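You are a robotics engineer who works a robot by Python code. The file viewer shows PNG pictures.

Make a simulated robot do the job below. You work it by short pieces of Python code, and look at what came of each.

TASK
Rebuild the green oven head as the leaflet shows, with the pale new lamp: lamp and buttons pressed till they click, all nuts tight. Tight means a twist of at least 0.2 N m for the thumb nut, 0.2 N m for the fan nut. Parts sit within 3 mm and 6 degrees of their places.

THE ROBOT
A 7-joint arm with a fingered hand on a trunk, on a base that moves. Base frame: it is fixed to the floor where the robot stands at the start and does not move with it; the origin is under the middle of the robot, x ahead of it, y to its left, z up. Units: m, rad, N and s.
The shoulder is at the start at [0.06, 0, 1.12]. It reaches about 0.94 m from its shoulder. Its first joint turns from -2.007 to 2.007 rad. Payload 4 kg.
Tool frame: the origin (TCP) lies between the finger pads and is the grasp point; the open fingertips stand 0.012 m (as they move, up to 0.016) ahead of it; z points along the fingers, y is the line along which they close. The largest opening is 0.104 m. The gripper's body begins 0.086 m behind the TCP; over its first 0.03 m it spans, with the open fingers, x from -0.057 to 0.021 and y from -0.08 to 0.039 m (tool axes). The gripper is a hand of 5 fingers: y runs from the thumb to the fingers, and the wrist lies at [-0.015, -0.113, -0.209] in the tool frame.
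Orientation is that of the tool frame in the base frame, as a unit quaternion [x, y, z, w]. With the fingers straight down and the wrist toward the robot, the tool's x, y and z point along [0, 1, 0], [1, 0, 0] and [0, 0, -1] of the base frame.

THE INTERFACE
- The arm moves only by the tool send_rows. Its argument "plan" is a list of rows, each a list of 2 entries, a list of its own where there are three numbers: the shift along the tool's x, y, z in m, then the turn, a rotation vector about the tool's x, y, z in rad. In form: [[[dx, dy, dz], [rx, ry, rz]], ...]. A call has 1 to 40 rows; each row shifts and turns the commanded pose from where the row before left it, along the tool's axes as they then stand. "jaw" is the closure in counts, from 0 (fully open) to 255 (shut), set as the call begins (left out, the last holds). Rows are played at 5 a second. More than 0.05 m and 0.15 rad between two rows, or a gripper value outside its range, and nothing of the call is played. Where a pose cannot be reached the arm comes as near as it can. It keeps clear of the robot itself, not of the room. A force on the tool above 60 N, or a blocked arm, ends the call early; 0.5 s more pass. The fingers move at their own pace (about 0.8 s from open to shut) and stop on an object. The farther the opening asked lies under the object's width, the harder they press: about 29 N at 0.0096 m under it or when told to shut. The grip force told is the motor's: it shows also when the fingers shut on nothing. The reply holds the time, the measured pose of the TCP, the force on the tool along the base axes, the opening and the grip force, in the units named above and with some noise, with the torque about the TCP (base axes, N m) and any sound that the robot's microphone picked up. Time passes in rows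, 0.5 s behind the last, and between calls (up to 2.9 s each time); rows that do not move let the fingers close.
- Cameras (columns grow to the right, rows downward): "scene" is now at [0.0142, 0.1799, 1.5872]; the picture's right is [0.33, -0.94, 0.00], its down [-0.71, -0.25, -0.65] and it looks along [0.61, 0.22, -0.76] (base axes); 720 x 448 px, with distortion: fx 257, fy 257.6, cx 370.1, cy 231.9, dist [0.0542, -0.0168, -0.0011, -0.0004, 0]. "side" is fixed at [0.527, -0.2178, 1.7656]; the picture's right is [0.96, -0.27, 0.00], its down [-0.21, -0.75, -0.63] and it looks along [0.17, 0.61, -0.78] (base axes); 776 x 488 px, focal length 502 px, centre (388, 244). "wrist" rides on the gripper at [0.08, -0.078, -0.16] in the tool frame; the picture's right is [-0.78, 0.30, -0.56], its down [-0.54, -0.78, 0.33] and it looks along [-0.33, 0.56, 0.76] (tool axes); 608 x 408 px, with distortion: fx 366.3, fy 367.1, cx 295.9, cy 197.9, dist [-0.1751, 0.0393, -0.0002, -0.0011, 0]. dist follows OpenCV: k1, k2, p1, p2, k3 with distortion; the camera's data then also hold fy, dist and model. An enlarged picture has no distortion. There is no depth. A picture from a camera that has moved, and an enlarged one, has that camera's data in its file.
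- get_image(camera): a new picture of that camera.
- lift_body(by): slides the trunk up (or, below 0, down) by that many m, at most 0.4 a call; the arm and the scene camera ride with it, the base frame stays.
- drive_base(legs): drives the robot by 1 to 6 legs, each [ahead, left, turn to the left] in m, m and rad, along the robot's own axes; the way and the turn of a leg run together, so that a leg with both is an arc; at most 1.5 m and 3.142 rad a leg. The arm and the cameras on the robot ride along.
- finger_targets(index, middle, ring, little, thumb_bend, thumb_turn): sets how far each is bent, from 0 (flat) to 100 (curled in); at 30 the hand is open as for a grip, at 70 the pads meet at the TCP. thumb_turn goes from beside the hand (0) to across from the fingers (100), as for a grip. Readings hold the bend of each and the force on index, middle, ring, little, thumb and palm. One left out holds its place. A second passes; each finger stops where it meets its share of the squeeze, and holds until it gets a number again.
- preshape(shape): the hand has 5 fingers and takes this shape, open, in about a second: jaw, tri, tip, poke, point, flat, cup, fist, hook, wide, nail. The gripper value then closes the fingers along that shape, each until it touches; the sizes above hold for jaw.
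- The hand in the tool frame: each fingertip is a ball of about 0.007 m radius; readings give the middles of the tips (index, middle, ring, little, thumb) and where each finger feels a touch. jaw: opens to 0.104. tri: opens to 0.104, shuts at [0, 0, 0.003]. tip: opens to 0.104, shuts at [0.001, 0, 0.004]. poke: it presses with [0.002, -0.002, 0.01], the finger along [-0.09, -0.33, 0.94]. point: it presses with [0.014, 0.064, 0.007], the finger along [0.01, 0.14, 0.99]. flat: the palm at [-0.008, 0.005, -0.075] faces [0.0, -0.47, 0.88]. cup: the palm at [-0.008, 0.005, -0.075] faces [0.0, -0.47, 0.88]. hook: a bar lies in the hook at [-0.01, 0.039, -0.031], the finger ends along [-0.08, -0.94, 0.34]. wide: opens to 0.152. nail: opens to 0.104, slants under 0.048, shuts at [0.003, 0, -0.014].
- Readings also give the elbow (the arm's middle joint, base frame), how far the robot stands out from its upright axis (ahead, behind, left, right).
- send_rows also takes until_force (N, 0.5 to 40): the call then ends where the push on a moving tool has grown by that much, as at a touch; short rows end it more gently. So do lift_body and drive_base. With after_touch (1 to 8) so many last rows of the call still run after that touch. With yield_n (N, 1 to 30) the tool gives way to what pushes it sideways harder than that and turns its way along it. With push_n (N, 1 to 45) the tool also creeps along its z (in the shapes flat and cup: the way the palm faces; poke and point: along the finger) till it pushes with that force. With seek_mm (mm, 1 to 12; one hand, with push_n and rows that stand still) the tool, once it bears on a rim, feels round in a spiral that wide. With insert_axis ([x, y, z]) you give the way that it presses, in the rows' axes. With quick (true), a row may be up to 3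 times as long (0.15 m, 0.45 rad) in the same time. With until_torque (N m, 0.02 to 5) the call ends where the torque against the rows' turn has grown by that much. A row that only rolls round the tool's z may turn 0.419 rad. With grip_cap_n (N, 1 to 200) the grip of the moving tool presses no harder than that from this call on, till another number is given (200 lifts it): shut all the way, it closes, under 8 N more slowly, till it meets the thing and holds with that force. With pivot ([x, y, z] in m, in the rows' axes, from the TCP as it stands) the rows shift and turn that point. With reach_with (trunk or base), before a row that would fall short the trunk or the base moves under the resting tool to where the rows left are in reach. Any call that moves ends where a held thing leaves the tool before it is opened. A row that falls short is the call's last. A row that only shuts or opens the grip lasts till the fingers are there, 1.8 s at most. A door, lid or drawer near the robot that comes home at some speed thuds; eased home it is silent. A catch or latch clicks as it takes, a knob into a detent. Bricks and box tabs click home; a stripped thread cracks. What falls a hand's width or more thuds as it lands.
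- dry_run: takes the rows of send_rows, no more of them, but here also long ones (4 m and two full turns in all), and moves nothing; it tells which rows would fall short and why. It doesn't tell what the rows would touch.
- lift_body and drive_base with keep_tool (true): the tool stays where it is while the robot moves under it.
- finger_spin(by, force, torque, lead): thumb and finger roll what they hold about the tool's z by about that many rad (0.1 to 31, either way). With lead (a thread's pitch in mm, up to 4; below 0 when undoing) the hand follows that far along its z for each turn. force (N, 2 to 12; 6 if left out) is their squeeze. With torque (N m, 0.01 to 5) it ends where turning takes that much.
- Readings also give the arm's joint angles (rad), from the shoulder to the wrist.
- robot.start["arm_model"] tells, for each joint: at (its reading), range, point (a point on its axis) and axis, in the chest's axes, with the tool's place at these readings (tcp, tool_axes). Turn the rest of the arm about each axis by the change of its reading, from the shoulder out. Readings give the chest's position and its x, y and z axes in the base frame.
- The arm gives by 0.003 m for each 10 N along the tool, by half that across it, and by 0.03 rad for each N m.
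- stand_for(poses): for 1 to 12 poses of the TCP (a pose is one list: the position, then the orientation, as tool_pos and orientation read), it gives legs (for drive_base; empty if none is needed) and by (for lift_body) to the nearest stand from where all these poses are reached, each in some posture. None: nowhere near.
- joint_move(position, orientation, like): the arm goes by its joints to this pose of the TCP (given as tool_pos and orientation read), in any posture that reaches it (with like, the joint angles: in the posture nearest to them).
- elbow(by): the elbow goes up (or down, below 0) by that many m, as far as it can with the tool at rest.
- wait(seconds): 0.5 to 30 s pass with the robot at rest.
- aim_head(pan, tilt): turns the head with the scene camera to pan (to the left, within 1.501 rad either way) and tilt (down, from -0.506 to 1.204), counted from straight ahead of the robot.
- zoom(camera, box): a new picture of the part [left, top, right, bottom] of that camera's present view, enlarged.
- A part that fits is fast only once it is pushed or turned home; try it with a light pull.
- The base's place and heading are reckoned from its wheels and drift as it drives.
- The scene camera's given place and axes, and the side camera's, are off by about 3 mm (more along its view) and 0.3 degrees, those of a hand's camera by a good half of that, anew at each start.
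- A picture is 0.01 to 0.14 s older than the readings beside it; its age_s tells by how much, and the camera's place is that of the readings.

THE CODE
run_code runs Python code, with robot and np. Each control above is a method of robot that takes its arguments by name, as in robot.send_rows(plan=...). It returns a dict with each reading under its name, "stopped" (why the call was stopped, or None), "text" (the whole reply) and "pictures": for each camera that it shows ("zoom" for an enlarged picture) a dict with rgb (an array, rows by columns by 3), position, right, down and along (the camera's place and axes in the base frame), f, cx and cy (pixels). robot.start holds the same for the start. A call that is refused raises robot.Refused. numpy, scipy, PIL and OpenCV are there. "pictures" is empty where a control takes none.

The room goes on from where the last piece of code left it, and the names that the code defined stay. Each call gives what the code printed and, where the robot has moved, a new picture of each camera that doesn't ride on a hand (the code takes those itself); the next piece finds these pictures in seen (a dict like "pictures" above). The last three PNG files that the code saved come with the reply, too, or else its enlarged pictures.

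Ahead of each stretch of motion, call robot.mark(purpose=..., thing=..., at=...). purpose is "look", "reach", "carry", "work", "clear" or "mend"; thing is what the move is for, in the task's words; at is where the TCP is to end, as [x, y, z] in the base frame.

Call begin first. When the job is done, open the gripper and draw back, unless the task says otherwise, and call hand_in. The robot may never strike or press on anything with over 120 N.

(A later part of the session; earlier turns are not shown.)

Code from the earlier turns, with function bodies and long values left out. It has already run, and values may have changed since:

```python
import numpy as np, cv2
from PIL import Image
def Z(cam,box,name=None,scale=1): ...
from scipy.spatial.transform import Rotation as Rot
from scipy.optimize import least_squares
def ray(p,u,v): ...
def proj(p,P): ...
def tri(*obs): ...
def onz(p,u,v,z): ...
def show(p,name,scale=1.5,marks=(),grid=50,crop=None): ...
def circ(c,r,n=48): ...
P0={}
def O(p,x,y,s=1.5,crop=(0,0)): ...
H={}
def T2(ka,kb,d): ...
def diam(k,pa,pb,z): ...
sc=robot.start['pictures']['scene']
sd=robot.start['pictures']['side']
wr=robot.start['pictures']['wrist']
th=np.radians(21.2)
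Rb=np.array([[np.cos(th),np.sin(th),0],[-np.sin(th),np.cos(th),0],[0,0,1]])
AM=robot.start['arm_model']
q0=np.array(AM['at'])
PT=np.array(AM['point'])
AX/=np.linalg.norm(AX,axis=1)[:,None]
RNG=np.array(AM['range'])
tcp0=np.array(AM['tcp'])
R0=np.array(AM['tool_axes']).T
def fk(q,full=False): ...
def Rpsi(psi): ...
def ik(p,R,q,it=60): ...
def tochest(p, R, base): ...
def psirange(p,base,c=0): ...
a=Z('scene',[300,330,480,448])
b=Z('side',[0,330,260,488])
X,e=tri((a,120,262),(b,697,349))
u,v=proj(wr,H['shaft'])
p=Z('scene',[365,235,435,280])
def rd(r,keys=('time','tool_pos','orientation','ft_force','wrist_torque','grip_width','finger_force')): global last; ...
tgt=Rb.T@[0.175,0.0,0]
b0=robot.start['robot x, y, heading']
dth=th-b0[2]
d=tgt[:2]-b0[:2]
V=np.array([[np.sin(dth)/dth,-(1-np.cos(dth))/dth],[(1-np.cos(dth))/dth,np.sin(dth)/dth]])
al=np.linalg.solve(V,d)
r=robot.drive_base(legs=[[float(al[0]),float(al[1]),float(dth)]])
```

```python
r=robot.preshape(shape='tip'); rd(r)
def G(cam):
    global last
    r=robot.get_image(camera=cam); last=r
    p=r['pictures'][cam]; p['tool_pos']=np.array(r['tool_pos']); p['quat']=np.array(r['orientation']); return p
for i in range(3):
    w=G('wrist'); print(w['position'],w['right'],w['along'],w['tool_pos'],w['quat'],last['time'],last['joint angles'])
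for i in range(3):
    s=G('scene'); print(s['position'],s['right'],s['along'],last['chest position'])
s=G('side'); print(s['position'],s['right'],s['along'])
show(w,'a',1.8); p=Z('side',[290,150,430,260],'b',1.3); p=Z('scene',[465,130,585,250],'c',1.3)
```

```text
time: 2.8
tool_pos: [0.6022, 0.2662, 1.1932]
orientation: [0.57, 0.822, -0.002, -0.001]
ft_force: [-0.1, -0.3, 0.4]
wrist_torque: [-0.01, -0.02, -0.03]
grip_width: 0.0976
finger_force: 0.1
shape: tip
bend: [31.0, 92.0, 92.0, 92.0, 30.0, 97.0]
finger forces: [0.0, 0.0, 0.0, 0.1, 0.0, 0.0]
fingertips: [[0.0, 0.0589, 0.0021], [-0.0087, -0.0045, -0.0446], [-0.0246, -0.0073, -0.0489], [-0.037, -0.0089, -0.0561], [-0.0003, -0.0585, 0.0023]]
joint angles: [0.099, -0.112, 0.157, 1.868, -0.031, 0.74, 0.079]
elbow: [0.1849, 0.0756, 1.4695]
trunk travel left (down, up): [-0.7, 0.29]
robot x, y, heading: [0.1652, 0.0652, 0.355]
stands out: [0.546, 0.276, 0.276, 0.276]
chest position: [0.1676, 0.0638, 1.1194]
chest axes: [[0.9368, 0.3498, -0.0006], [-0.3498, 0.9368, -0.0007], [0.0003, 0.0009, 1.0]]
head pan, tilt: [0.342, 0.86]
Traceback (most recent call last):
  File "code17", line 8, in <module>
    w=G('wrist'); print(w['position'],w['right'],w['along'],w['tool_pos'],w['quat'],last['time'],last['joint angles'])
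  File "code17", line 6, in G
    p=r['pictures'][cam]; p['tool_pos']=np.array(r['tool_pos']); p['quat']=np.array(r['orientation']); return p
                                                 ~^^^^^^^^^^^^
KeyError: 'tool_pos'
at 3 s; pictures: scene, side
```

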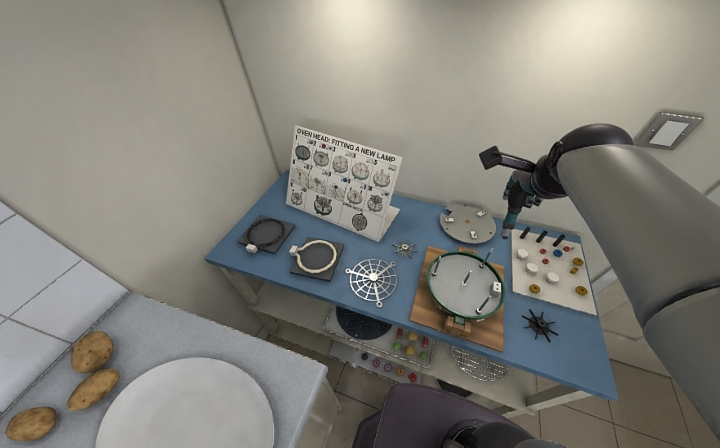

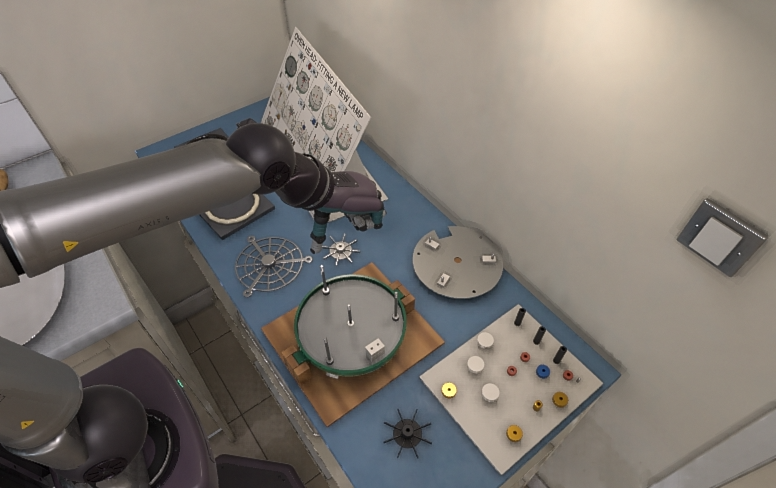

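```python
print(last.keys(), last['text'])
def G(cam):
    r=robot.get_image(camera=cam)
    return r['pictures'][cam]
for i in range(3):
    w=G('wrist'); print(w['position'],w['right'],w['along'])
for i in range(3):
    s=G('scene'); print(s['position'],s['right'],s['along'])
s=G('side'); print(s['position'],s['right'],s['along'])
show(w,'a',1.8); p=Z('side',[290,150,430,260],'b',1.3); p=Z('scene',[465,130,585,250],'c',1.3)
```

```text
dict_keys(['stopped', 'text', 'taken', 'pictures']) taken
[0.5012 0.3146 1.3542] [ 0.5493 -0.6233  0.5566] [ 0.6366 -0.1192 -0.7618]
[0.5012 0.3146 1.3542] [ 0.5493 -0.6233  0.5566] [ 0.6366 -0.1192 -0.7618]
[0.5012 0.3146 1.3542] [ 0.5493 -0.6233  0.5566] [ 0.6366 -0.1192 -0.7618]
[0.117  0.2367 1.5872] [ 0.6432 -0.7657  0.0005] [ 0.4991  0.4187 -0.7587]
[0.117  0.2367 1.5872] [ 0.6432 -0.7657  0.0005] [ 0.4991  0.4187 -0.7587]
[0.117  0.2367 1.5872] [ 0.6432 -0.7657  0.0005] [ 0.4991  0.4187 -0.7587]
[ 0.527  -0.2178  1.7656] [ 0.963  -0.2695  0.    ] [ 0.1697  0.6062 -0.777 ]
at 7 s; pictures: a.png, b.png, c.png
```

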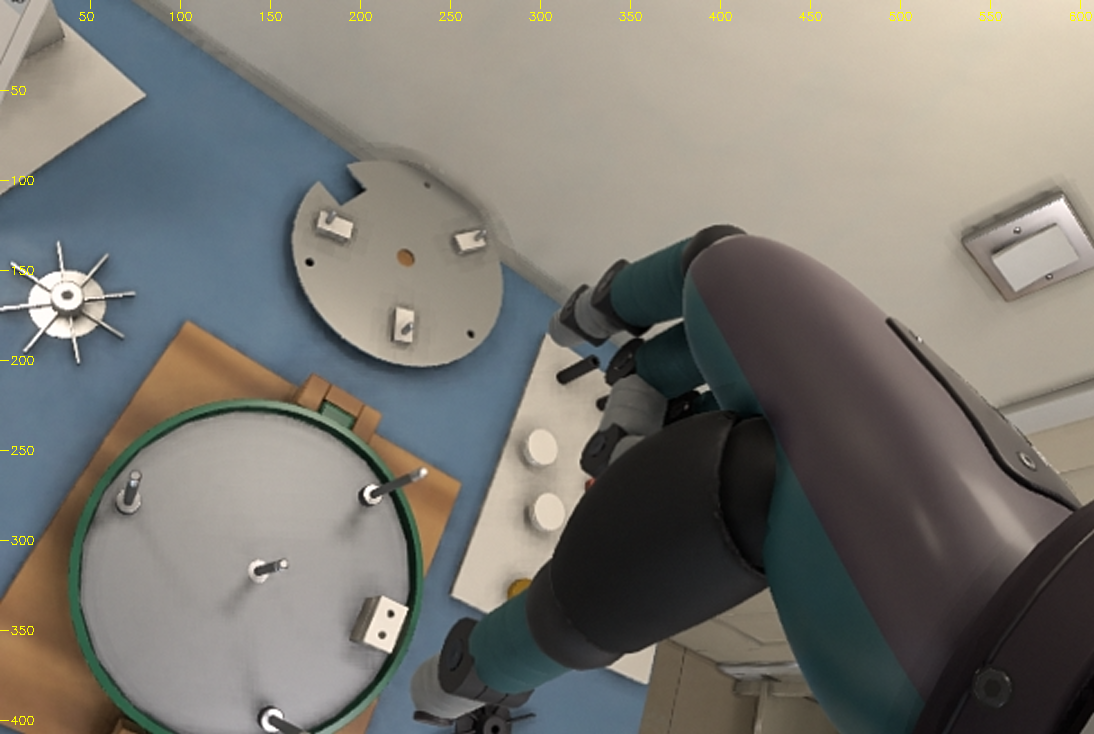

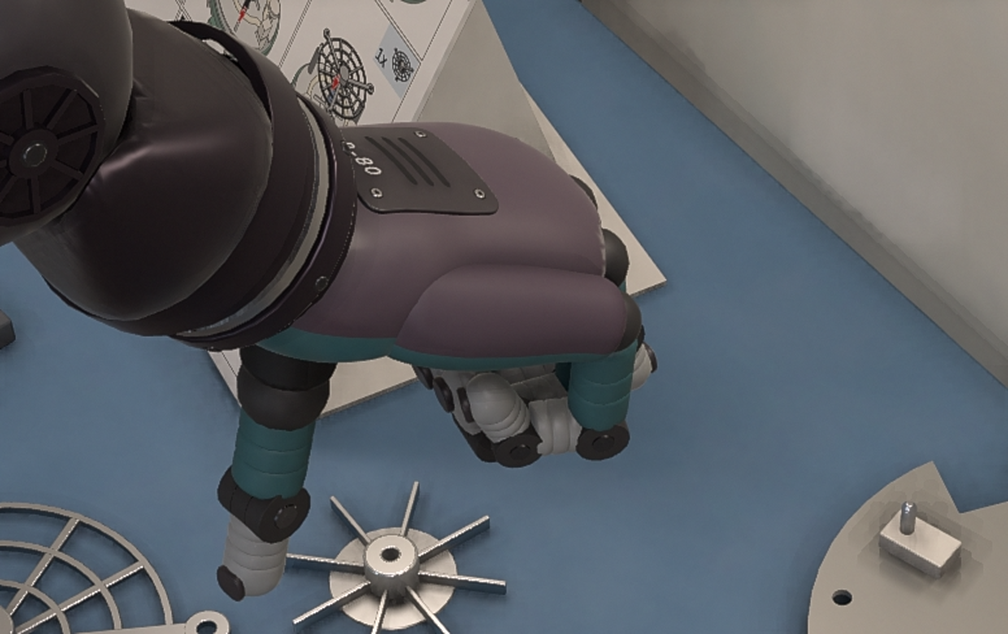

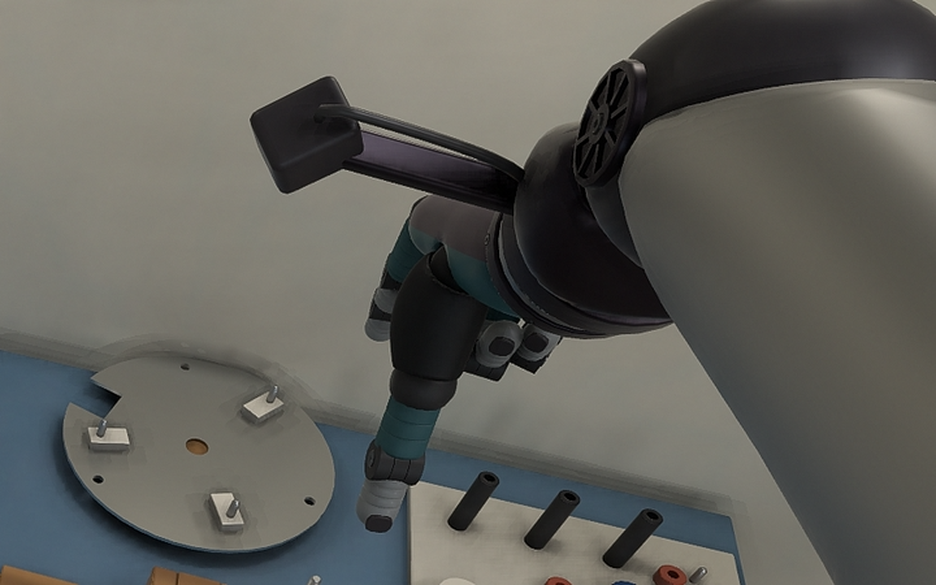

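```python
from scipy.ndimage import map_coordinates, gaussian_filter
from scipy.optimize import minimize
SZ={'wrist':(608,408),'scene':(720,448),'side':(776,488)}
def ZP(cam,full,P,k=6):
    u,v=proj(full,P); W,Hh=SZ[cam]; w,h=W/k/2,Hh/k/2
    u=min(max(u,w),W-w); v=min(max(v,h),Hh-h)
    p=Z(cam,[u-w,v-h,u+w,v+h]); p['cam']=cam; return p
def fitc(p,C,r,sign=1,search=0.006,arc=None,chan=None,sig=0.8,dr=0.15,fitr=False):
    # sign=+1: dark inside, -1: bright inside, 0: either
    im=p['rgb'].astype(float); g=im.mean(2) if chan is None else im@np.array(chan,float)
    g=gaussian_filter(g,sig)
    t=np.linspace(0,2*np.pi,48,endpoint=False) if arc is None else np.radians(np.linspace(arc[0],arc[1],48))
    U=np.stack([np.cos(t),np.sin(t),0*t],1); C=np.array(C,float)
    mmpx=np.linalg.norm(C-p['position'])/p['f']; e=max(1.2*mmpx,0.00015)
    def sc_(x):
        c=C+[x[0],x[1],0]; rr=r+(x[2] if len(x)>2 else 0)
        a=proj(p,c+U*(rr+e)); b=proj(p,c+U*(rr-e))
        d=map_coordinates(g,[a[:,1],a[:,0]],order=1,mode='nearest')-map_coordinates(g,[b[:,1],b[:,0]],order=1,mode='nearest')
        d=d*sign if sign else np.abs(d)
        return -np.mean(np.sign(d)*np.sqrt(np.abs(d)+1)-np.sign(d))
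    st=max(e,search/20); gs=np.arange(-search,search+1e-9,st)
    best=min((sc_((x,y)),x,y) for x in gs for y in gs)
    x0=np.array(best[1:]+((0,) if fitr else ()))*1000
    o=minimize(lambda x:sc_(x/1000),x0,method='Nelder-Mead',options=dict(xatol=0.01,fatol=1e-3,initial_simplex=np.vstack([x0,x0+0.3*np.eye(len(x0))])))
    c=C+[o.x[0]/1000,o.x[1]/1000,0]
    return c,-o.fun,(r+o.x[2]/1000 if fitr else r)
def sheet(items,name,cell=130,cols=8):
    tiles=[]
    for p,c,r,lab in items:
        u,v=proj(p,c); rp=r*p['f']/np.linalg.norm(c-p['position']); h=max(2.6*rp,12)
        s=cell/(2*h); M=np.array([[s,0,cell/2-s*u],[0,s,cell/2-s*v]])
        t=cv2.warpAffine(p['rgb'],M,(cell,cell),flags=cv2.INTER_CUBIC)
        q=proj(p,circ(c,r,24))@M[:,:2].T+M[:,2]
        for x,y in q: cv2.circle(t,(int(x*16),int(y*16)),10,(0,255,0),-1,cv2.LINE_AA,4)
        cv2.putText(t,lab,(2,11),0,0.4,(255,255,0),1); tiles.append(t)
    while len(tiles)%cols: tiles.append(np.zeros((cell,cell,3),np.uint8))
    Image.fromarray(np.vstack([np.hstack(tiles[i:i+cols]) for i in range(0,len(tiles),cols)])).save(name+'.png')
FEAT={'postL':(.0021,0),'postF':(.0021,0),'postN':(.0021,0),'shaft':(.0021,0),'h1':(.0024,1),'h2':(.0024,1),'pc':(.0085,1),'ph1':(.0038,1),'ph2':(.0038,1),'ph3':(.0038,1),
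 'sf':(.0036,1),'bf':(.0036,1),'g1':(.004,1),'g2':(.004,1),'g3':(.004,1),'r1':(.0036,1),'r2':(.0036,1),'r3':(.0036,1),'blue':(.0032,1),'n1':(.0032,1),'n2':(.0032,1),'n3':(.0032,1),
 't1':(.0036,1),'t2':(.0036,1),'t3':(.0036,1),'sleeve':(.0036,1)}
sd=G('side'); sc1=G('scene'); w1=G('wrist')
def inside(p,P,m=15):
    u,v=proj(p,P); return m<u<p['rgb'].shape[1]-m and m<v<p['rgb'].shape[0]-m
def collect(cam,full,names,pts,search=0.006,pics=None):
    pics=[] if pics is None else list(pics); out={}
    for n in names:
        if full is not None and not inside(full,pts[n],3): continue
        c=[p for p in pics if inside(p,pts[n],40)]
        if not c:
            if full is None: continue
            c=[ZP(cam,full,pts[n])]; pics.append(c[0])
        p=max(c,key=lambda p:p['f'])
        cc,s,rr=fitc(p,pts[n],FEAT[n][0],FEAT[n][1],search,fitr=True)
        out[n]=(p,cc,rr,s)
    return out
OBS={}
OBS['side']=collect('side',sd,FEAT,H,0.003)
OBS['sc0']=collect('scene',None,FEAT,H,0.003,[v for k,v in P0.items() if k.startswith('sc')])
OBS['sc1']=collect('scene',sc1,FEAT,H,0.008)
OBS['w1']=collect('wrist',w1,['postL','postF','shaft','h1','h2','pc','ph1','ph2','ph3','sf','t1'],H,0.008)
def sh(keys,name): sheet([(p,c,r,k+' '+n) for k in keys for n,(p,c,r,s) in OBS[k].items()],name,cols=9)
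sh(['side','sc0'],'a'); sh(['sc1','w1'],'b')
for k in OBS:
    print(k,{n:(np.round((c-H[n])[:2]*1000,1).tolist(),round(r*1000,2)) for n,(p,c,r,s) in OBS[k].items()})
```

```text
side {'postL': ([0.1, 0.6], np.float64(2.04)), 'postF': ([0.3, 0.5], np.float64(2.0)), 'postN': ([0.0, 0.6], np.float64(1.94)), 'shaft': ([0.1, 0.6], np.float64(1.96)), 'h1': ([0.1, 0.5], np.float64(2.47)), 'h2': ([0.2, 0.6], np.float64(2.51)), 'pc': ([-0.2, -0.1], np.float64(8.36)), 'ph1': ([-0.1, 0.1], np.float64(3.82)), 'ph2': ([0.0, 0.2], np.float64(3.82)), 'ph3': ([-0.3, -0.4], np.float64(3.88)), 'sf': ([-0.1, -0.5], np.float64(3.54)), 'bf': ([0.4, 0.9], np.float64(3.72)), 'g1': ([-0.2, 0.2], np.float64(3.78)), 'g2': ([-0.3, -0.0], np.float64(3.99)), 'g3': ([0.1, 0.1], np.float64(3.83)), 'r1': ([0.3, -0.1], np.float64(3.62)), 'r2': ([0.0, 0.2], np.float64(3.67)), 'r3': ([0.2, 0.2], np.float64(3.58)), 'blue': ([0.2, 0.3], np.float64(3.27)), 'n1': ([0.5, 0.2], np.float64(3.24)), 'n2': ([0.3, 0.4], np.float64(3.29)), 'n3': ([0.2, 0.3], np.float64(3.28)), 't1': ([0.2, -0.1], np.float64(3.59)), 't2': ([-0.1, 0.2], np.float64(3.58)), 't3': ([0.1, 0.1], np.float64(3.61)), 'sleeve': ([0.3, 0.2], np.float64(3.45))}
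sc0 {'postL': ([-0.6, -0.0], np.float64(1.97)), 'postF': ([-0.4, -0.4], np.float64(1.97)), 'postN': ([-0.4, -0.9], np.float64(1.99)), 'shaft': ([-0.5, -0.4], np.float64(2.01)), 'h1': ([-0.4, -0.7], np.float64(2.43)), 'h2': ([-0.5, -0.6], np.float64(2.45)), 'pc': ([0.0, 0.1], np.float64(8.44)), 'ph1': ([-0.0, 0.0], np.float64(3.84)), 'ph2': ([-0.2, -0.0], np.float64(3.82)), 'ph3': ([0.1, 0.3], np.float64(3.79)), 'sf': ([-0.5, -0.2], np.float64(3.18)), 'bf': ([-0.8, -0.8], np.float64(3.53)), 'g1': ([-0.1, -0.2], np.float64(4.01)), 'g2': ([-0.6, -0.2], np.float64(3.87)), 'g3': ([-0.7, -0.6], np.float64(4.04)), 'r1': ([-0.6, -0.2], np.float64(3.46)), 'r2': ([-0.6, -0.3], np.float64(3.48)), 'r3': ([-0.5, -0.2], np.float64(3.42)), 'blue': ([-0.4, -0.1], np.float64(3.23)), 'n1': ([-1.0, -0.5], np.float64(3.27)), 'n2': ([-0.9, -0.5], np.float64(3.24)), 'n3': ([-0.6, -0.3], np.float64(3.25)), 't1': ([-0.2, -0.1], np.float64(3.43)), 't2': ([-0.4, 0.1], np.float64(3.36)), 't3': ([-0.1, -0.2], np.float64(3.35)), 'sleeve': ([-1.0, -0.4], np.float64(3.06))}
sc1 {'postL': ([-2.4, -5.6], np.float64(2.01)), 'postF': ([-3.2, -6.3], np.float64(2.05)), 'postN': ([-3.5, -5.9], np.float64(1.95)), 'shaft': ([-3.2, -5.8], np.float64(1.95)), 'h1': ([-3.9, -6.1], np.float64(2.48)), 'h2': ([-3.9, -5.9], np.float64(2.48)), 'pc': ([-2.5, -7.1], np.float64(8.43)), 'ph1': ([-2.0, -6.8], np.float64(3.74)), 'ph2': ([-3.2, -7.0], np.float64(3.65)), 'ph3': ([-2.6, -7.5], np.float64(3.45)), 'sf': ([-1.6, -6.1], np.float64(3.26)), 'bf': ([-5.1, -5.7], np.float64(3.59)), 'g1': ([-0.7, -4.9], np.float64(4.13)), 'g2': ([-1.7, -5.5], np.float64(3.94)), 'g3': ([-2.0, -5.1], np.float64(4.06)), 'r1': ([-5.1, -6.9], np.float64(3.52)), 'r2': ([-5.2, -6.8], np.float64(3.51)), 'r3': ([-5.6, -7.1], np.float64(3.47)), 'blue':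 ([-5.3, -6.9], np.float64(3.25)), 'n1': ([-5.2, -6.1], np.float64(3.23)), 'n2': ([-5.9, -6.4], np.float64(3.27)), 'n3': ([-5.7, -6.9], np.float64(3.24)), 't1': ([-4.2, -7.1], np.float64(3.44)), 't2': ([-4.9, -7.0], np.float64(3.43)), 't3': ([-5.2, -7.2], np.float64(3.42)), 'sleeve': ([-5.9, -6.7], np.float64(3.11))}
w1 {'postL': ([-5.1, -4.1], np.float64(2.02)), 'postF': ([-3.0, -6.6], np.float64(2.02)), 'shaft': ([-5.1, -6.1], np.float64(2.02)), 'h1': ([-5.1, -7.5], np.float64(2.55)), 'h2': ([8.0, -2.3], np.float64(2.55)), 'pc': ([-1.7, -5.8], np.float64(8.54)), 'ph1': ([-2.3, -4.8], np.float64(3.94)), 'ph2': ([-3.0, -6.6], np.float64(3.21)), 'ph3': ([-1.4, -5.6], np.float64(3.57)), 'sf': ([-4.4, -3.7], np.float64(3.98)), 't1': ([-1.5, -7.6], np.float64(3.53))}
at 23 s; pictures: a.png, b.png
```

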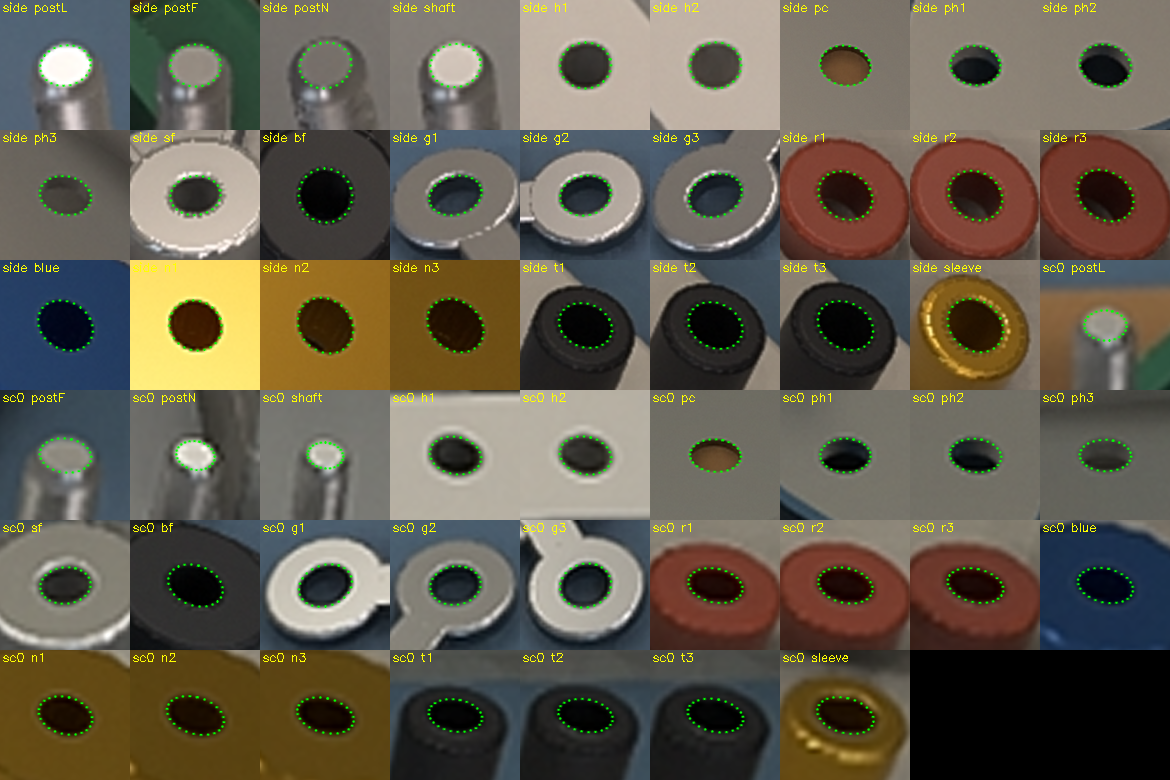

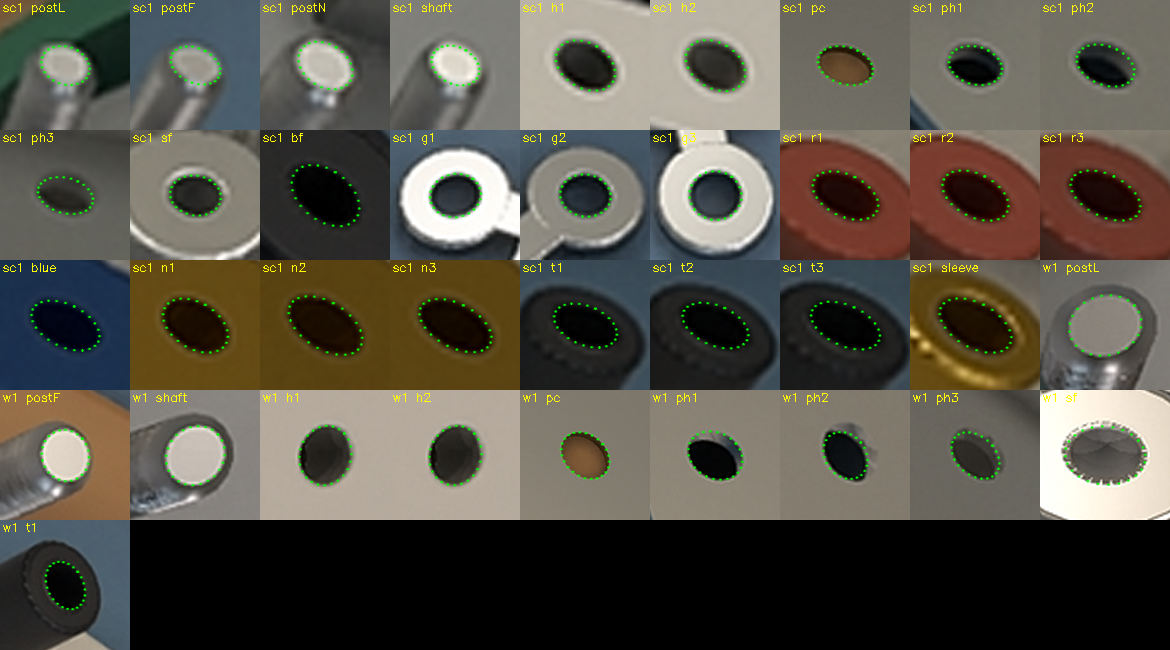

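```python
del OBS['w1']['h2'], OBS['w1']['ph2']
HP={}
HP['tip']=[Z('side',[290,160,420,260]),Z('scene',[470,150,570,250]),G('wrist')]; lasttip=dict(tool_pos=[0.6022, 0.2662, 1.1932],orientation=[0.57, 0.822, -0.002, -0.001])
r=robot.preshape(shape='tri'); rd(r)
HP['tri']=[Z('side',[290,160,420,260]),Z('scene',[470,150,570,250]),G('wrist')]
show(HP['tri'][0],'a');show(HP['tri'][1],'b');show(HP['tri'][2],'c',1.8)
```

```text
time: 26.6
tool_pos: [0.6022, 0.2663, 1.1931]
orientation: [0.57, 0.822, -0.002, -0.001]
ft_force: [-0.3, -0.8, -0.2]
wrist_torque: [-0.01, 0.01, 0.01]
grip_width: 0.1006
finger_force: 0.0
shape: tri
bend: [31.0, 34.0, 95.0, 96.0, 30.0, 97.0]
finger forces: [0.1, 0.1, 0.0, 0.1, 0.0, 0.0]
fingertips: [[0.0082, 0.0563, 0.0034], [-0.0087, 0.0527, 0.0039], [-0.0255, -0.007, -0.055], [-0.0362, -0.0087, -0.0612], [0.0, -0.0596, 0.0015]]
joint angles: [0.099, -0.112, 0.155, 1.868, -0.03, 0.74, 0.077]
elbow: [0.1849, 0.0756, 1.4695]
trunk travel left (down, up): [-0.7, 0.29]
robot x, y, heading: [0.1651, 0.0652, 0.355]
stands out: [0.554, 0.276, 0.276, 0.276]
chest position: [0.1676, 0.0638, 1.1194]
chest axes: [[0.9368, 0.3498, -0.0006], [-0.3498, 0.9368, -0.0007], [0.0003, 0.0009, 1.0]]
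head pan, tilt: [0.342, 0.86]
at 27 s; pictures: scene, side, a.png, b.png, c.png
```

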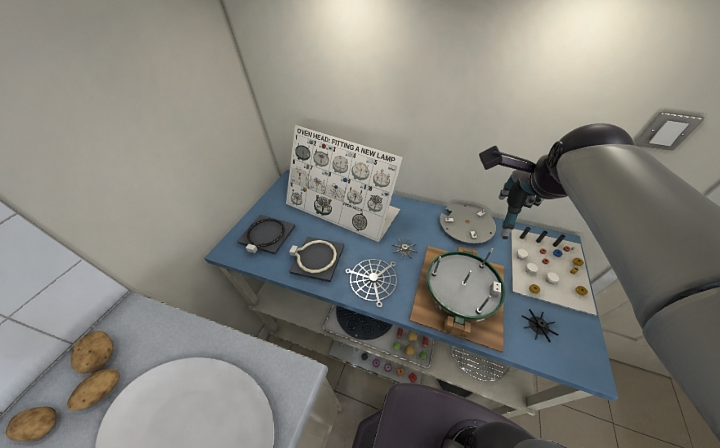

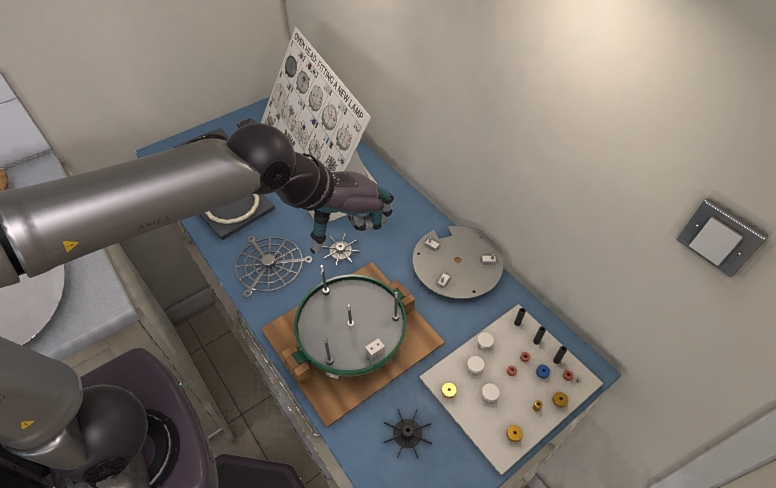

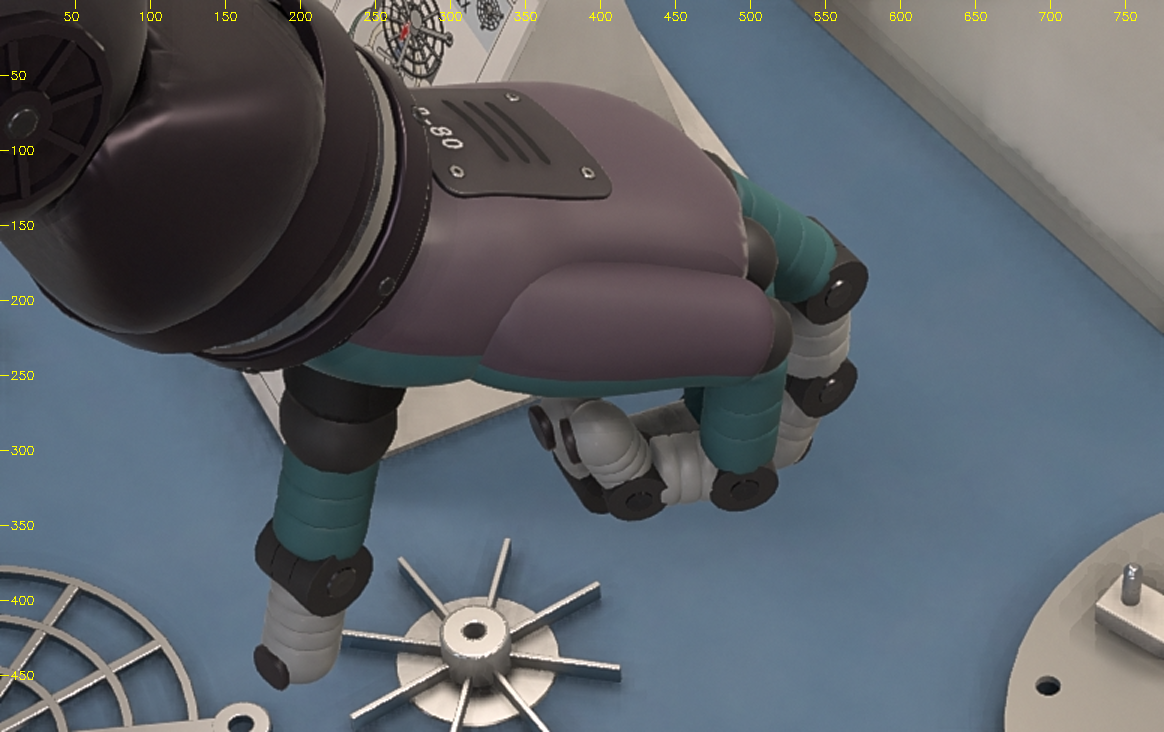

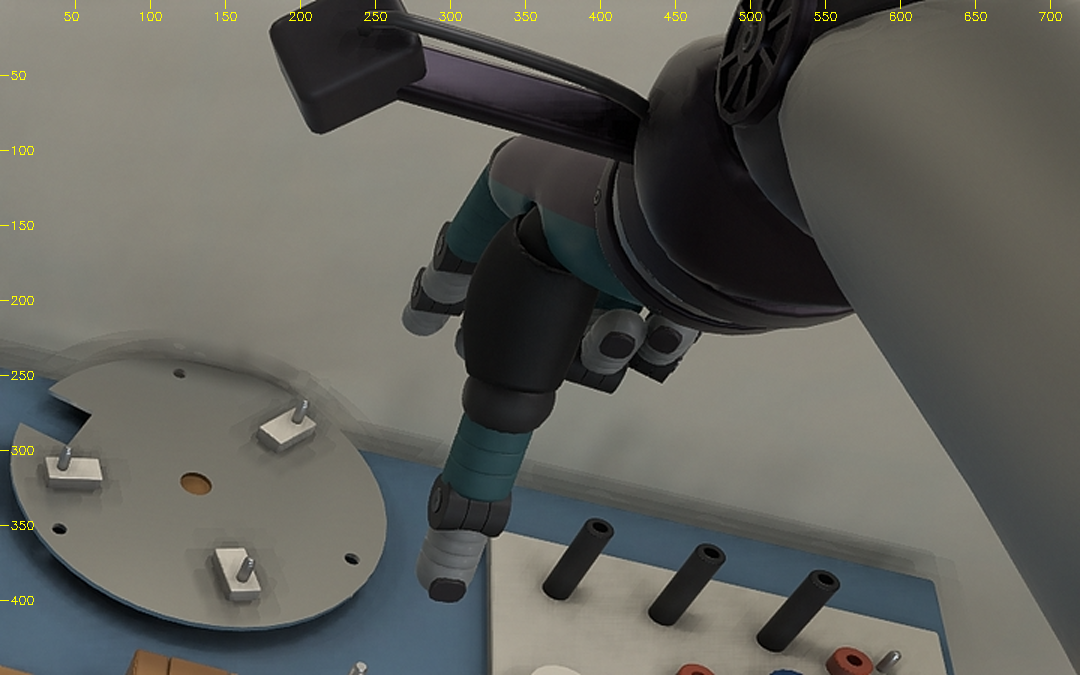

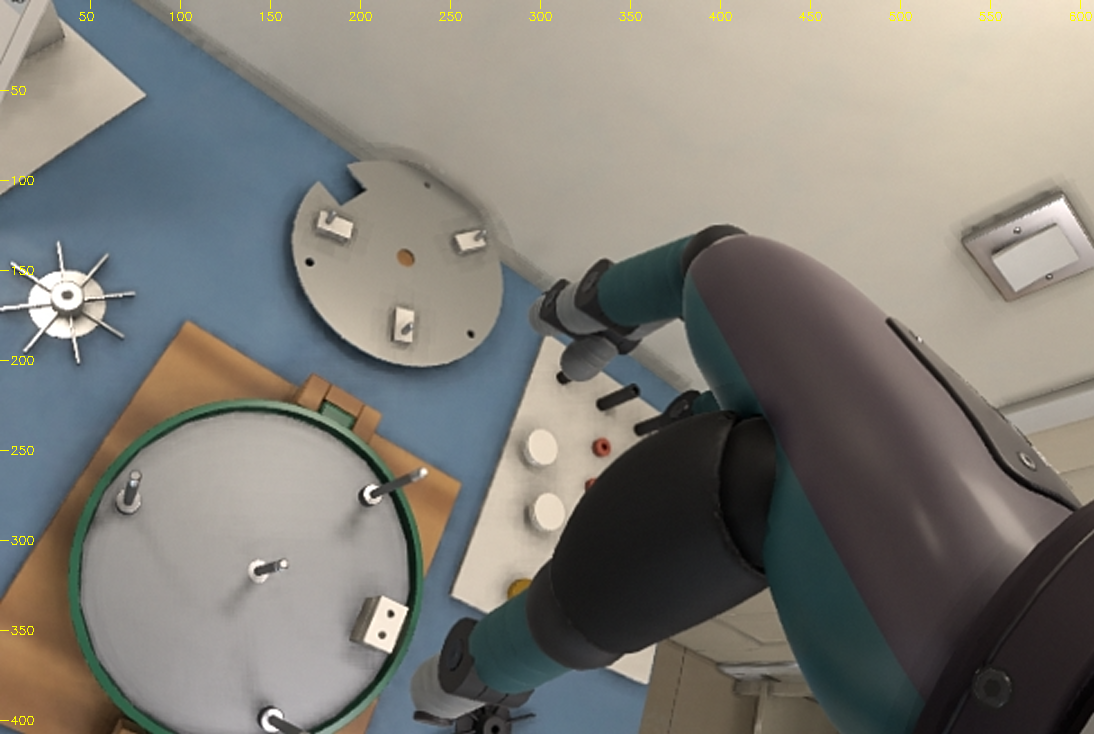

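```python
def camR(p):
    R=np.stack([p['right'],p['down'],p['along']],1).astype(float); U,S,Vt=np.linalg.svd(R); return U@Vt
def corr(p,x):
    R=camR(p); q=dict(p); q['position']=np.array(p['position'])+R@x[:3]; R2=R@Rot.from_rotvec(x[3:]).as_matrix()
    q['right'],q['down'],q['along']=R2.T; return q
# observations: (camkey, pic id, raw pic, name, pixel)
BA=[]
for k in OBS:
    for n,(p,c,r,s) in OBS[k].items():
        BA.append(({'w1':'wrist','sc1':'scene'}.get(k,k),k,{a:b for a,b in p.items() if a!='rgb'},n,proj(p,c)))
GROUPS=[['postL','postF','postN'],['h1','h2'],['pc','ph1','ph2','ph3'],['g1','g2','g3'],['r1','r2','r3'],['blue','n1','n2','n3'],['t1','t2','t3']]
W={n:H[n]+[-.004,-.006,0] for n in FEAT}; CC={k:np.zeros(6) for k in['side','sc0','scene','wrist']}
EXTRA=[]
def bundle(verbose=True):
    names=sorted({b[3] for b in BA}); cams=list(CC); shots=sorted({b[1] for b in BA if b[0]=='wrist'})
    x0=np.concatenate([W[n] for n in names]+[CC[k] for k in cams]+[np.zeros(6)]*len(shots))
    ni={n:i for i,n in enumerate(names)}; N=len(names)*3
    pre=[]
    for ck,sk,p,n,uv in BA:
        o,d=ray(p,*uv); R=camR(p); dc=R.T@d
        pre.append((cams.index(ck),shots.index(sk) if ck=='wrist' else -1,ni[n],o,R,dc,0.00008 if ck=='wrist' else 0.00012))
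    ci=np.array([a[0] for a in pre]); si=np.array([a[1] for a in pre]); pi=np.array([a[2] for a in pre]); Oo=np.array([a[3] for a in pre]); Rs=np.array([a[4] for a in pre]); Dc=np.array([a[5] for a in pre]); sg=np.array([a[6] for a in pre])
    PR={'side':(.01,.015),'sc0':(.01,.015),'scene':(.003,.005),'wrist':(.0017,.003)}
    def f(x,parts=False):
        P=x[:N].reshape(-1,3); C=x[N:N+6*len(cams)].reshape(-1,6); S=np.vstack([x[N+6*len(cams):].reshape(-1,6),np.zeros((1,6))])
        c=C[ci]+S[si]
        v=np.einsum('nji,nj->ni',Rs,P[pi]-Oo)-c[:,:3]
        d=Rot.from_rotvec(c[:,3:]).apply(Dc)
        e=np.cross(d,v)
        if parts: return np.linalg.norm(e,axis=1)
        res=[(e/sg[:,None]).ravel()]
        for k,cc in zip(cams,C): res.append(cc/np.repeat(PR[k],3))
        res.append((S[:-1]/np.repeat([.0003,.0005],3)).ravel())
        for g in GROUPS:
            z=np.array([P[ni[n],2] for n in g if n in ni]); res.append((z-z.mean())/0.0002)
        res.append([(P[ni['blue'],2]-P[ni['n1'],2])/.0003,(P[ni['g1'],2]+P[ni['g2'],2]+P[ni['g3'],2])*0])
        for ex in EXTRA: res.append(ex(P,ni,dict(zip(cams,C))))
        return np.concatenate(res)
    o=least_squares(f,x0,loss='soft_l1',f_scale=2,x_scale=0.001)
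    x=o.x
    for n in names: W[n]=x[3*ni[n]:3*ni[n]+3].copy()
    for i,k in enumerate(cams): CC[k]=x[N+6*i:N+6*i+6].copy()
    e=f(x,True)
    cov=np.linalg.inv(o.jac.T@o.jac); s=np.sqrt(np.diag(cov))
    if verbose:
        for i,k in enumerate(cams): print(k,np.round(CC[k]*1000,2),'+-',np.round(s[N+6*i:N+6*i+6]*1000,2))
        for i,k in enumerate(shots): print('  shot',k,np.round(x[N+6*len(cams)+6*i:N+6*len(cams)+6*i+6]*1000,2))
        print('rms mm',np.sqrt((e**2).mean())*1000,[(b[1],b[3],round(v*1000,2)) for b,v in zip(BA,e) if v>0.0004])
    return s,ni
s,ni=bundle()
for n in W: print(n,W[n],np.round((W[n]-H[n])*1000,1),np.round(s[3*ni[n]:3*ni[n]+3]*1000,1))
```

```text
side [-8.51 -0.68 -3.44 -1.5   2.51  3.45] +- [2.64 2.12 4.02 1.28 1.92 2.03]
sc0 [ 0.46 -4.19 -0.26 -3.23  4.2   2.63] +- [1.83 2.17 2.96 1.1  1.83 2.02]
scene [ 0.04 -4.85 -0.21 -3.29  0.43 -2.45] +- [1.89 1.83 2.42 1.21 1.8  2.01]
wrist [-0.5   1.13  0.51  1.18  1.41 -0.63] +- [1.5  1.68 1.67 1.82 1.44 2.09]
  shot w1 [-0.02  0.03  0.02  0.03  0.04 -0.02]
rms mm 0.0745887909169136 []
postL [0.5514 0.3522 1.0136] [-6.9 -6.2 10.6] [1.9 1.7 3.2]
postF [0.6685 0.2574 1.0136] [-8.3 -5.5 10. ] [2.4 1.8 3.2]
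postN [0.5279 0.2033 1.0136] [-7.3 -4.6 11.3] [1.8 1.8 3.2]
shaft [0.5826 0.271  0.9879] [-7.6 -5.5 11. ] [2.  1.7 3.4]
h1 [0.6177 0.1988 0.9522] [-8.3 -4.9 11.2] [2.2 1.8 3.6]
h2 [0.6049 0.1938 0.9522] [-8.1 -4.6 11.2] [2.1 1.8 3.6]
pc [0.8474 0.3807 0.8892] [-10.   -8.   10.7] [3.5 2.1 4. ]
ph1 [0.7705 0.4212 0.8892] [-9.1 -8.3 11.2] [3.  2.2 4. ]
ph2 [0.8509 0.2939 0.8891] [-10.1  -6.7  10.5] [3.5 2.  4. ]
ph3 [0.9208 0.4273 0.8891] [-10.4  -8.7  10. ] [3.9 2.4 4. ]
sf [0.608  0.4921 0.8863] [-7.2 -9.3 11.9] [2.2 2.3 4. ]
bf [0.6322 0.0582 0.888 ] [-8.8 -3.  11.6] [2.3 2.3 4. ]
g1 [0.4156 0.58   0.8744] [ -4.5 -10.8  14.3] [1.8 2.7 4.1]
g2 [0.5326 0.4851 0.8744] [-6.6 -9.  12.8] [2.  2.2 4.1]
g3 [0.3919 0.4312 0.8744] [-4.7 -7.9 13.4] [1.7 2.  4.1]
r1 [0.8906 0.1305 0.8873] [-10.3  -4.9   9.4] [3.7 2.3 4. ]
r2 [0.8541 0.1116 0.8873] [-10.6  -4.6  10.1] [3.5 2.3 4. ]
r3 [0.9515 0.0744 0.8873] [-11.1  -4.5   9.4] [4.1 2.6 4. ]
blue [0.9083 0.093  0.8921] [-10.8  -4.4   9.6] [3.9 2.5 4. ]
n1 [0.7259 0.1063 0.8921] [-9.1 -4.  10.2] [2.8 2.2 4. ]
n2 [0.8081 0.0023 0.8922] [-10.3  -3.2  10.1] [3.3 2.7 4. ]
n3 [0.9134 0.0352 0.8921] [-11.1  -3.9   9.8] [3.9 2.7 4. ]
t1 [0.9098 0.2043 0.9289] [-10.3  -5.7   9.2] [3.8 2.2 3.7]
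t2 [0.9283 0.1563 0.9289] [-10.9  -5.    9.2] [4.  2.3 3.7]
t3 [0.9467 0.1084 0.9289] [-11.1  -4.8   9.3] [4.1 2.4 3.7]
sleeve [0.8683 0.0356 0.8979] [-10.5  -3.8   9.5] [3.6 2.6 3.9]
at 27 s; pictures: none, as the robot has not moved
```

```python
CC={k:np.zeros(6) for k in['side','scene','wrist']}; TD=np.zeros(3)
def bundle(verbose=True):
    global TD
    names=sorted({b[3] for b in BA}); cams=list(CC); shots=sorted({b[1] for b in BA if b[0]=='wrist'})
    x0=np.concatenate([W[n] for n in names]+[CC[k] for k in cams]+[np.zeros(6)]*len(shots)+[TD])
    ni={n:i for i,n in enumerate(names)}; N=len(names)*3
    pre=[]
    for ck,sk,p,n,uv in BA:
        o,d=ray(p,*uv); R=camR(p); dc=R.T@d
        pre.append((cams.index('scene' if ck=='sc0' else ck),shots.index(sk) if ck=='wrist' else -1,ni[n],o,R,dc,0.00008 if ck=='wrist' else 0.00012,ck in('side','sc0')))
    ci,si,pi,Oo,Rs,Dc,sg,old=[np.array([a[i] for a in pre]) for i in range(8)]
    PR={'side':(.003,.005),'scene':(.003,.005),'wrist':(.0017,.003)}
    def f(x,parts=False):
        P=x[:N].reshape(-1,3); C=x[N:N+6*len(cams)].reshape(-1,6); S=np.vstack([x[N+6*len(cams):-3].reshape(-1,6),np.zeros((1,6))]); T=x[-3:]
        c=C[ci]+S[si]
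        Pp=P[pi].copy(); Pp[old]=(Pp[old]-[T[0],T[1],0])@Rot.from_euler('z',T[2]).as_matrix()
        v=np.einsum('nji,nj->ni',Rs,Pp-Oo)-c[:,:3]
        d=Rot.from_rotvec(c[:,3:]).apply(Dc)
        e=np.cross(d,v)
        if parts: return np.linalg.norm(e,axis=1)
        res=[(e/sg[:,None]).ravel(),T/0.01]
        for k,cc in zip(cams,C): res.append(cc/np.repeat(PR[k],3))
        res.append((S[:-1]/np.repeat([.0003,.0006],3)).ravel())
        for g in GROUPS:
            z=np.array([P[ni[n],2] for n in g if n in ni]); res.append((z-z.mean())/0.0002)
        for ex in EXTRA: res.append(np.atleast_1d(ex(P,ni,dict(zip(cams,C)))))
        return np.concatenate(res)
    o=least_squares(f,x0,loss='soft_l1',f_scale=2,x_scale=0.001)
    x=o.x; TD=x[-3:].copy()
    for n in names: W[n]=x[3*ni[n]:3*ni[n]+3].copy()
    for i,k in enumerate(cams): CC[k]=x[N+6*i:N+6*i+6].copy()
    e=f(x,True)
    cov=np.linalg.inv(o.jac.T@o.jac); s=np.sqrt(np.diag(cov))
    if verbose:
        print('TD',TD)
        for i,k in enumerate(cams): print(k,np.round(CC[k]*1000,2),'+-',np.round(s[N+6*i:N+6*i+6]*1000,2))
        for i,k in enumerate(shots): print('  shot',k,np.round(x[N+6*len(cams)+6*i:N+6*len(cams)+6*i+6]*1000,2))
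        print('rms mm',np.sqrt((e**2).mean())*1000,[(b[1],b[3],round(v*1000,2)) for b,v in zip(BA,e) if v>0.0004])
    return s,ni
def K(p,cam=None):
    cam=cam or p['cam']
    q=corr(p,CC['scene' if cam=='sc0' else cam])
    if cam in('side','sc0'):
        Rz=Rot.from_euler('z',TD[2]).as_matrix()
        q['position']=Rz@q['position']+[TD[0],TD[1],0]
        for k in('right','down','along'): q[k]=Rz@q[k]
    q['raw']={a:b for a,b in p.items() if a!='rgb'}
    return q
EXTRA=[lambda P,ni,C:(np.mean([np.linalg.norm((P[ni[a]]-P[ni[b]])[:2]) for a,b in[('postL','postF'),('postF','postN'),('postN','postL'),('ph1','ph2'),('ph2','ph3'),('ph3','ph1')]])/3**.5-0.088)/0.00015]
s,ni=bundle()
for n in W: print(n,W[n],np.round((W[n]-H[n])*1000,1),np.round(s[3*ni[n]:3*ni[n]+3]*1000,1))
print(EXTRA[0](np.array([W[n] for n in ni]),ni,None)*0.00015+0.088)
tp=np.array(last['tool_pos']); Rt=Rot.from_quat(last['orientation']).as_matrix()
a,b,c=[K(p,k) for p,k in zip(HP['tri'],['side','scene','wrist'])]
tips=[tp+Rt@np.array(t) for t in last['fingertips']]
def ball(p,c,r):
    d=c-p['position']; d/=np.linalg.norm(d); u=np.cross(d,[0,0,1.]); u/=np.linalg.norm(u); v=np.cross(d,u); t=np.linspace(0,2*np.pi,33)
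    return c+r*(np.outer(np.cos(t),u)+np.outer(np.sin(t),v))
for p,n,s_ in zip((a,b,c),'abc',(1.5,1.5,1.8)): show(p,n,s_,marks=[ball(p,t,.007) for t in tips]+[tp])
```

```text
TD [-0.0026 -0.0019 -0.0063]
side [-2.21 -3.2  -4.67 -2.47 -1.88 -0.68] +- [1.82 1.77 1.8  0.59 1.67 1.82]
scene [-1.14 -3.68 -1.95 -4.55  0.84 -2.22] +- [1.67 1.6  1.87 0.51 1.51 1.75]
wrist [-0.85  0.89  3.47 -0.19  1.25 -1.03] +- [1.47 1.47 1.9  1.48 1.23 1.78]
  shot w1 [-0.03  0.03  0.08 -0.01  0.05 -0.04]
rms mm 0.07693440027608625 []
postL [0.5535 0.3524 1.0072] [-4.7 -6.1  4.2] [1.7 1.5 2. ]
postF [0.6719 0.2564 1.0072] [-4.9 -6.5  3.6] [1.7 1.6 2. ]
postN [0.5297 0.2018 1.0072] [-5.5 -6.1  4.9] [1.7 1.5 2. ]
shaft [0.585  0.2702 0.9812] [-5.2 -6.3  4.3] [1.7 1.5 2. ]
h1 [0.6205 0.1971 0.9452] [-5.6 -6.6  4.2] [1.7 1.5 2. ]
h2 [0.6075 0.1921 0.9451] [-5.5 -6.3  4.2] [1.7 1.5 2. ]
pc [0.8527 0.3809 0.8811] [-4.7 -7.8  2.7] [1.9 1.7 2.1]
ph1 [0.7749 0.4219 0.8811] [-4.6 -7.6  3.2] [1.9 1.7 2.1]
ph2 [0.8562 0.2931 0.8811] [-4.8 -7.5  2.5] [1.9 1.7 2.1]
ph3 [0.9269 0.428  0.881 ] [-4.3 -8.   1.8] [2.  1.8 2.1]
sf [0.6107 0.4936 0.8783] [-4.5 -7.7  3.9] [1.8 1.6 2.1]
bf [0.635  0.0548 0.8804] [-6.  -6.4  4. ] [1.8 1.6 2.1]
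g1 [0.4161 0.5826 0.8664] [-4.  -8.2  6.3] [1.9 1.6 2.1]
g2 [0.5344 0.4866 0.8663] [-4.8 -7.5  4.8] [1.8 1.6 2.1]
g3 [0.3921 0.4322 0.8664] [-4.5 -6.9  5.5] [1.8 1.5 2.1]
r1 [0.8963 0.1278 0.8794] [-4.6 -7.6  1.5] [1.9 1.8 2.1]
r2 [0.8593 0.1088 0.8794] [-5.3 -7.4  2.2] [1.9 1.8 2.1]
r3 [0.9579 0.0711 0.8794] [-4.8 -7.8  1.5] [2.  1.9 2.1]
blue [0.9141 0.0899 0.8844] [-4.9 -7.5  1.9] [1.9 1.8 2.1]
n1 [0.7298 0.1035 0.8844] [-5.3 -6.9  2.5] [1.8 1.6 2.1]
n2 [ 0.8128 -0.0017  0.8845] [-5.6 -7.2  2.4] [1.9 1.8 2.1]
n3 [0.9193 0.0315 0.8844] [-5.3 -7.6  2. ] [2.  1.9 2.1]
t1 [0.9158 0.2025 0.9214] [-4.4 -7.5  1.7] [1.9 1.8 2.1]
t2 [0.9345 0.154  0.9214] [-4.8 -7.3  1.7] [1.9 1.8 2.1]
t3 [0.9531 0.1055 0.9214] [-4.8 -7.6  1.8] [1.9 1.9 2.1]
sleeve [0.8737 0.0319 0.8902] [-5.1 -7.5  1.8] [1.9 1.8 2.1]
0.08792413881102086
at 27 s; pictures: a.png, b.png, c.png
```

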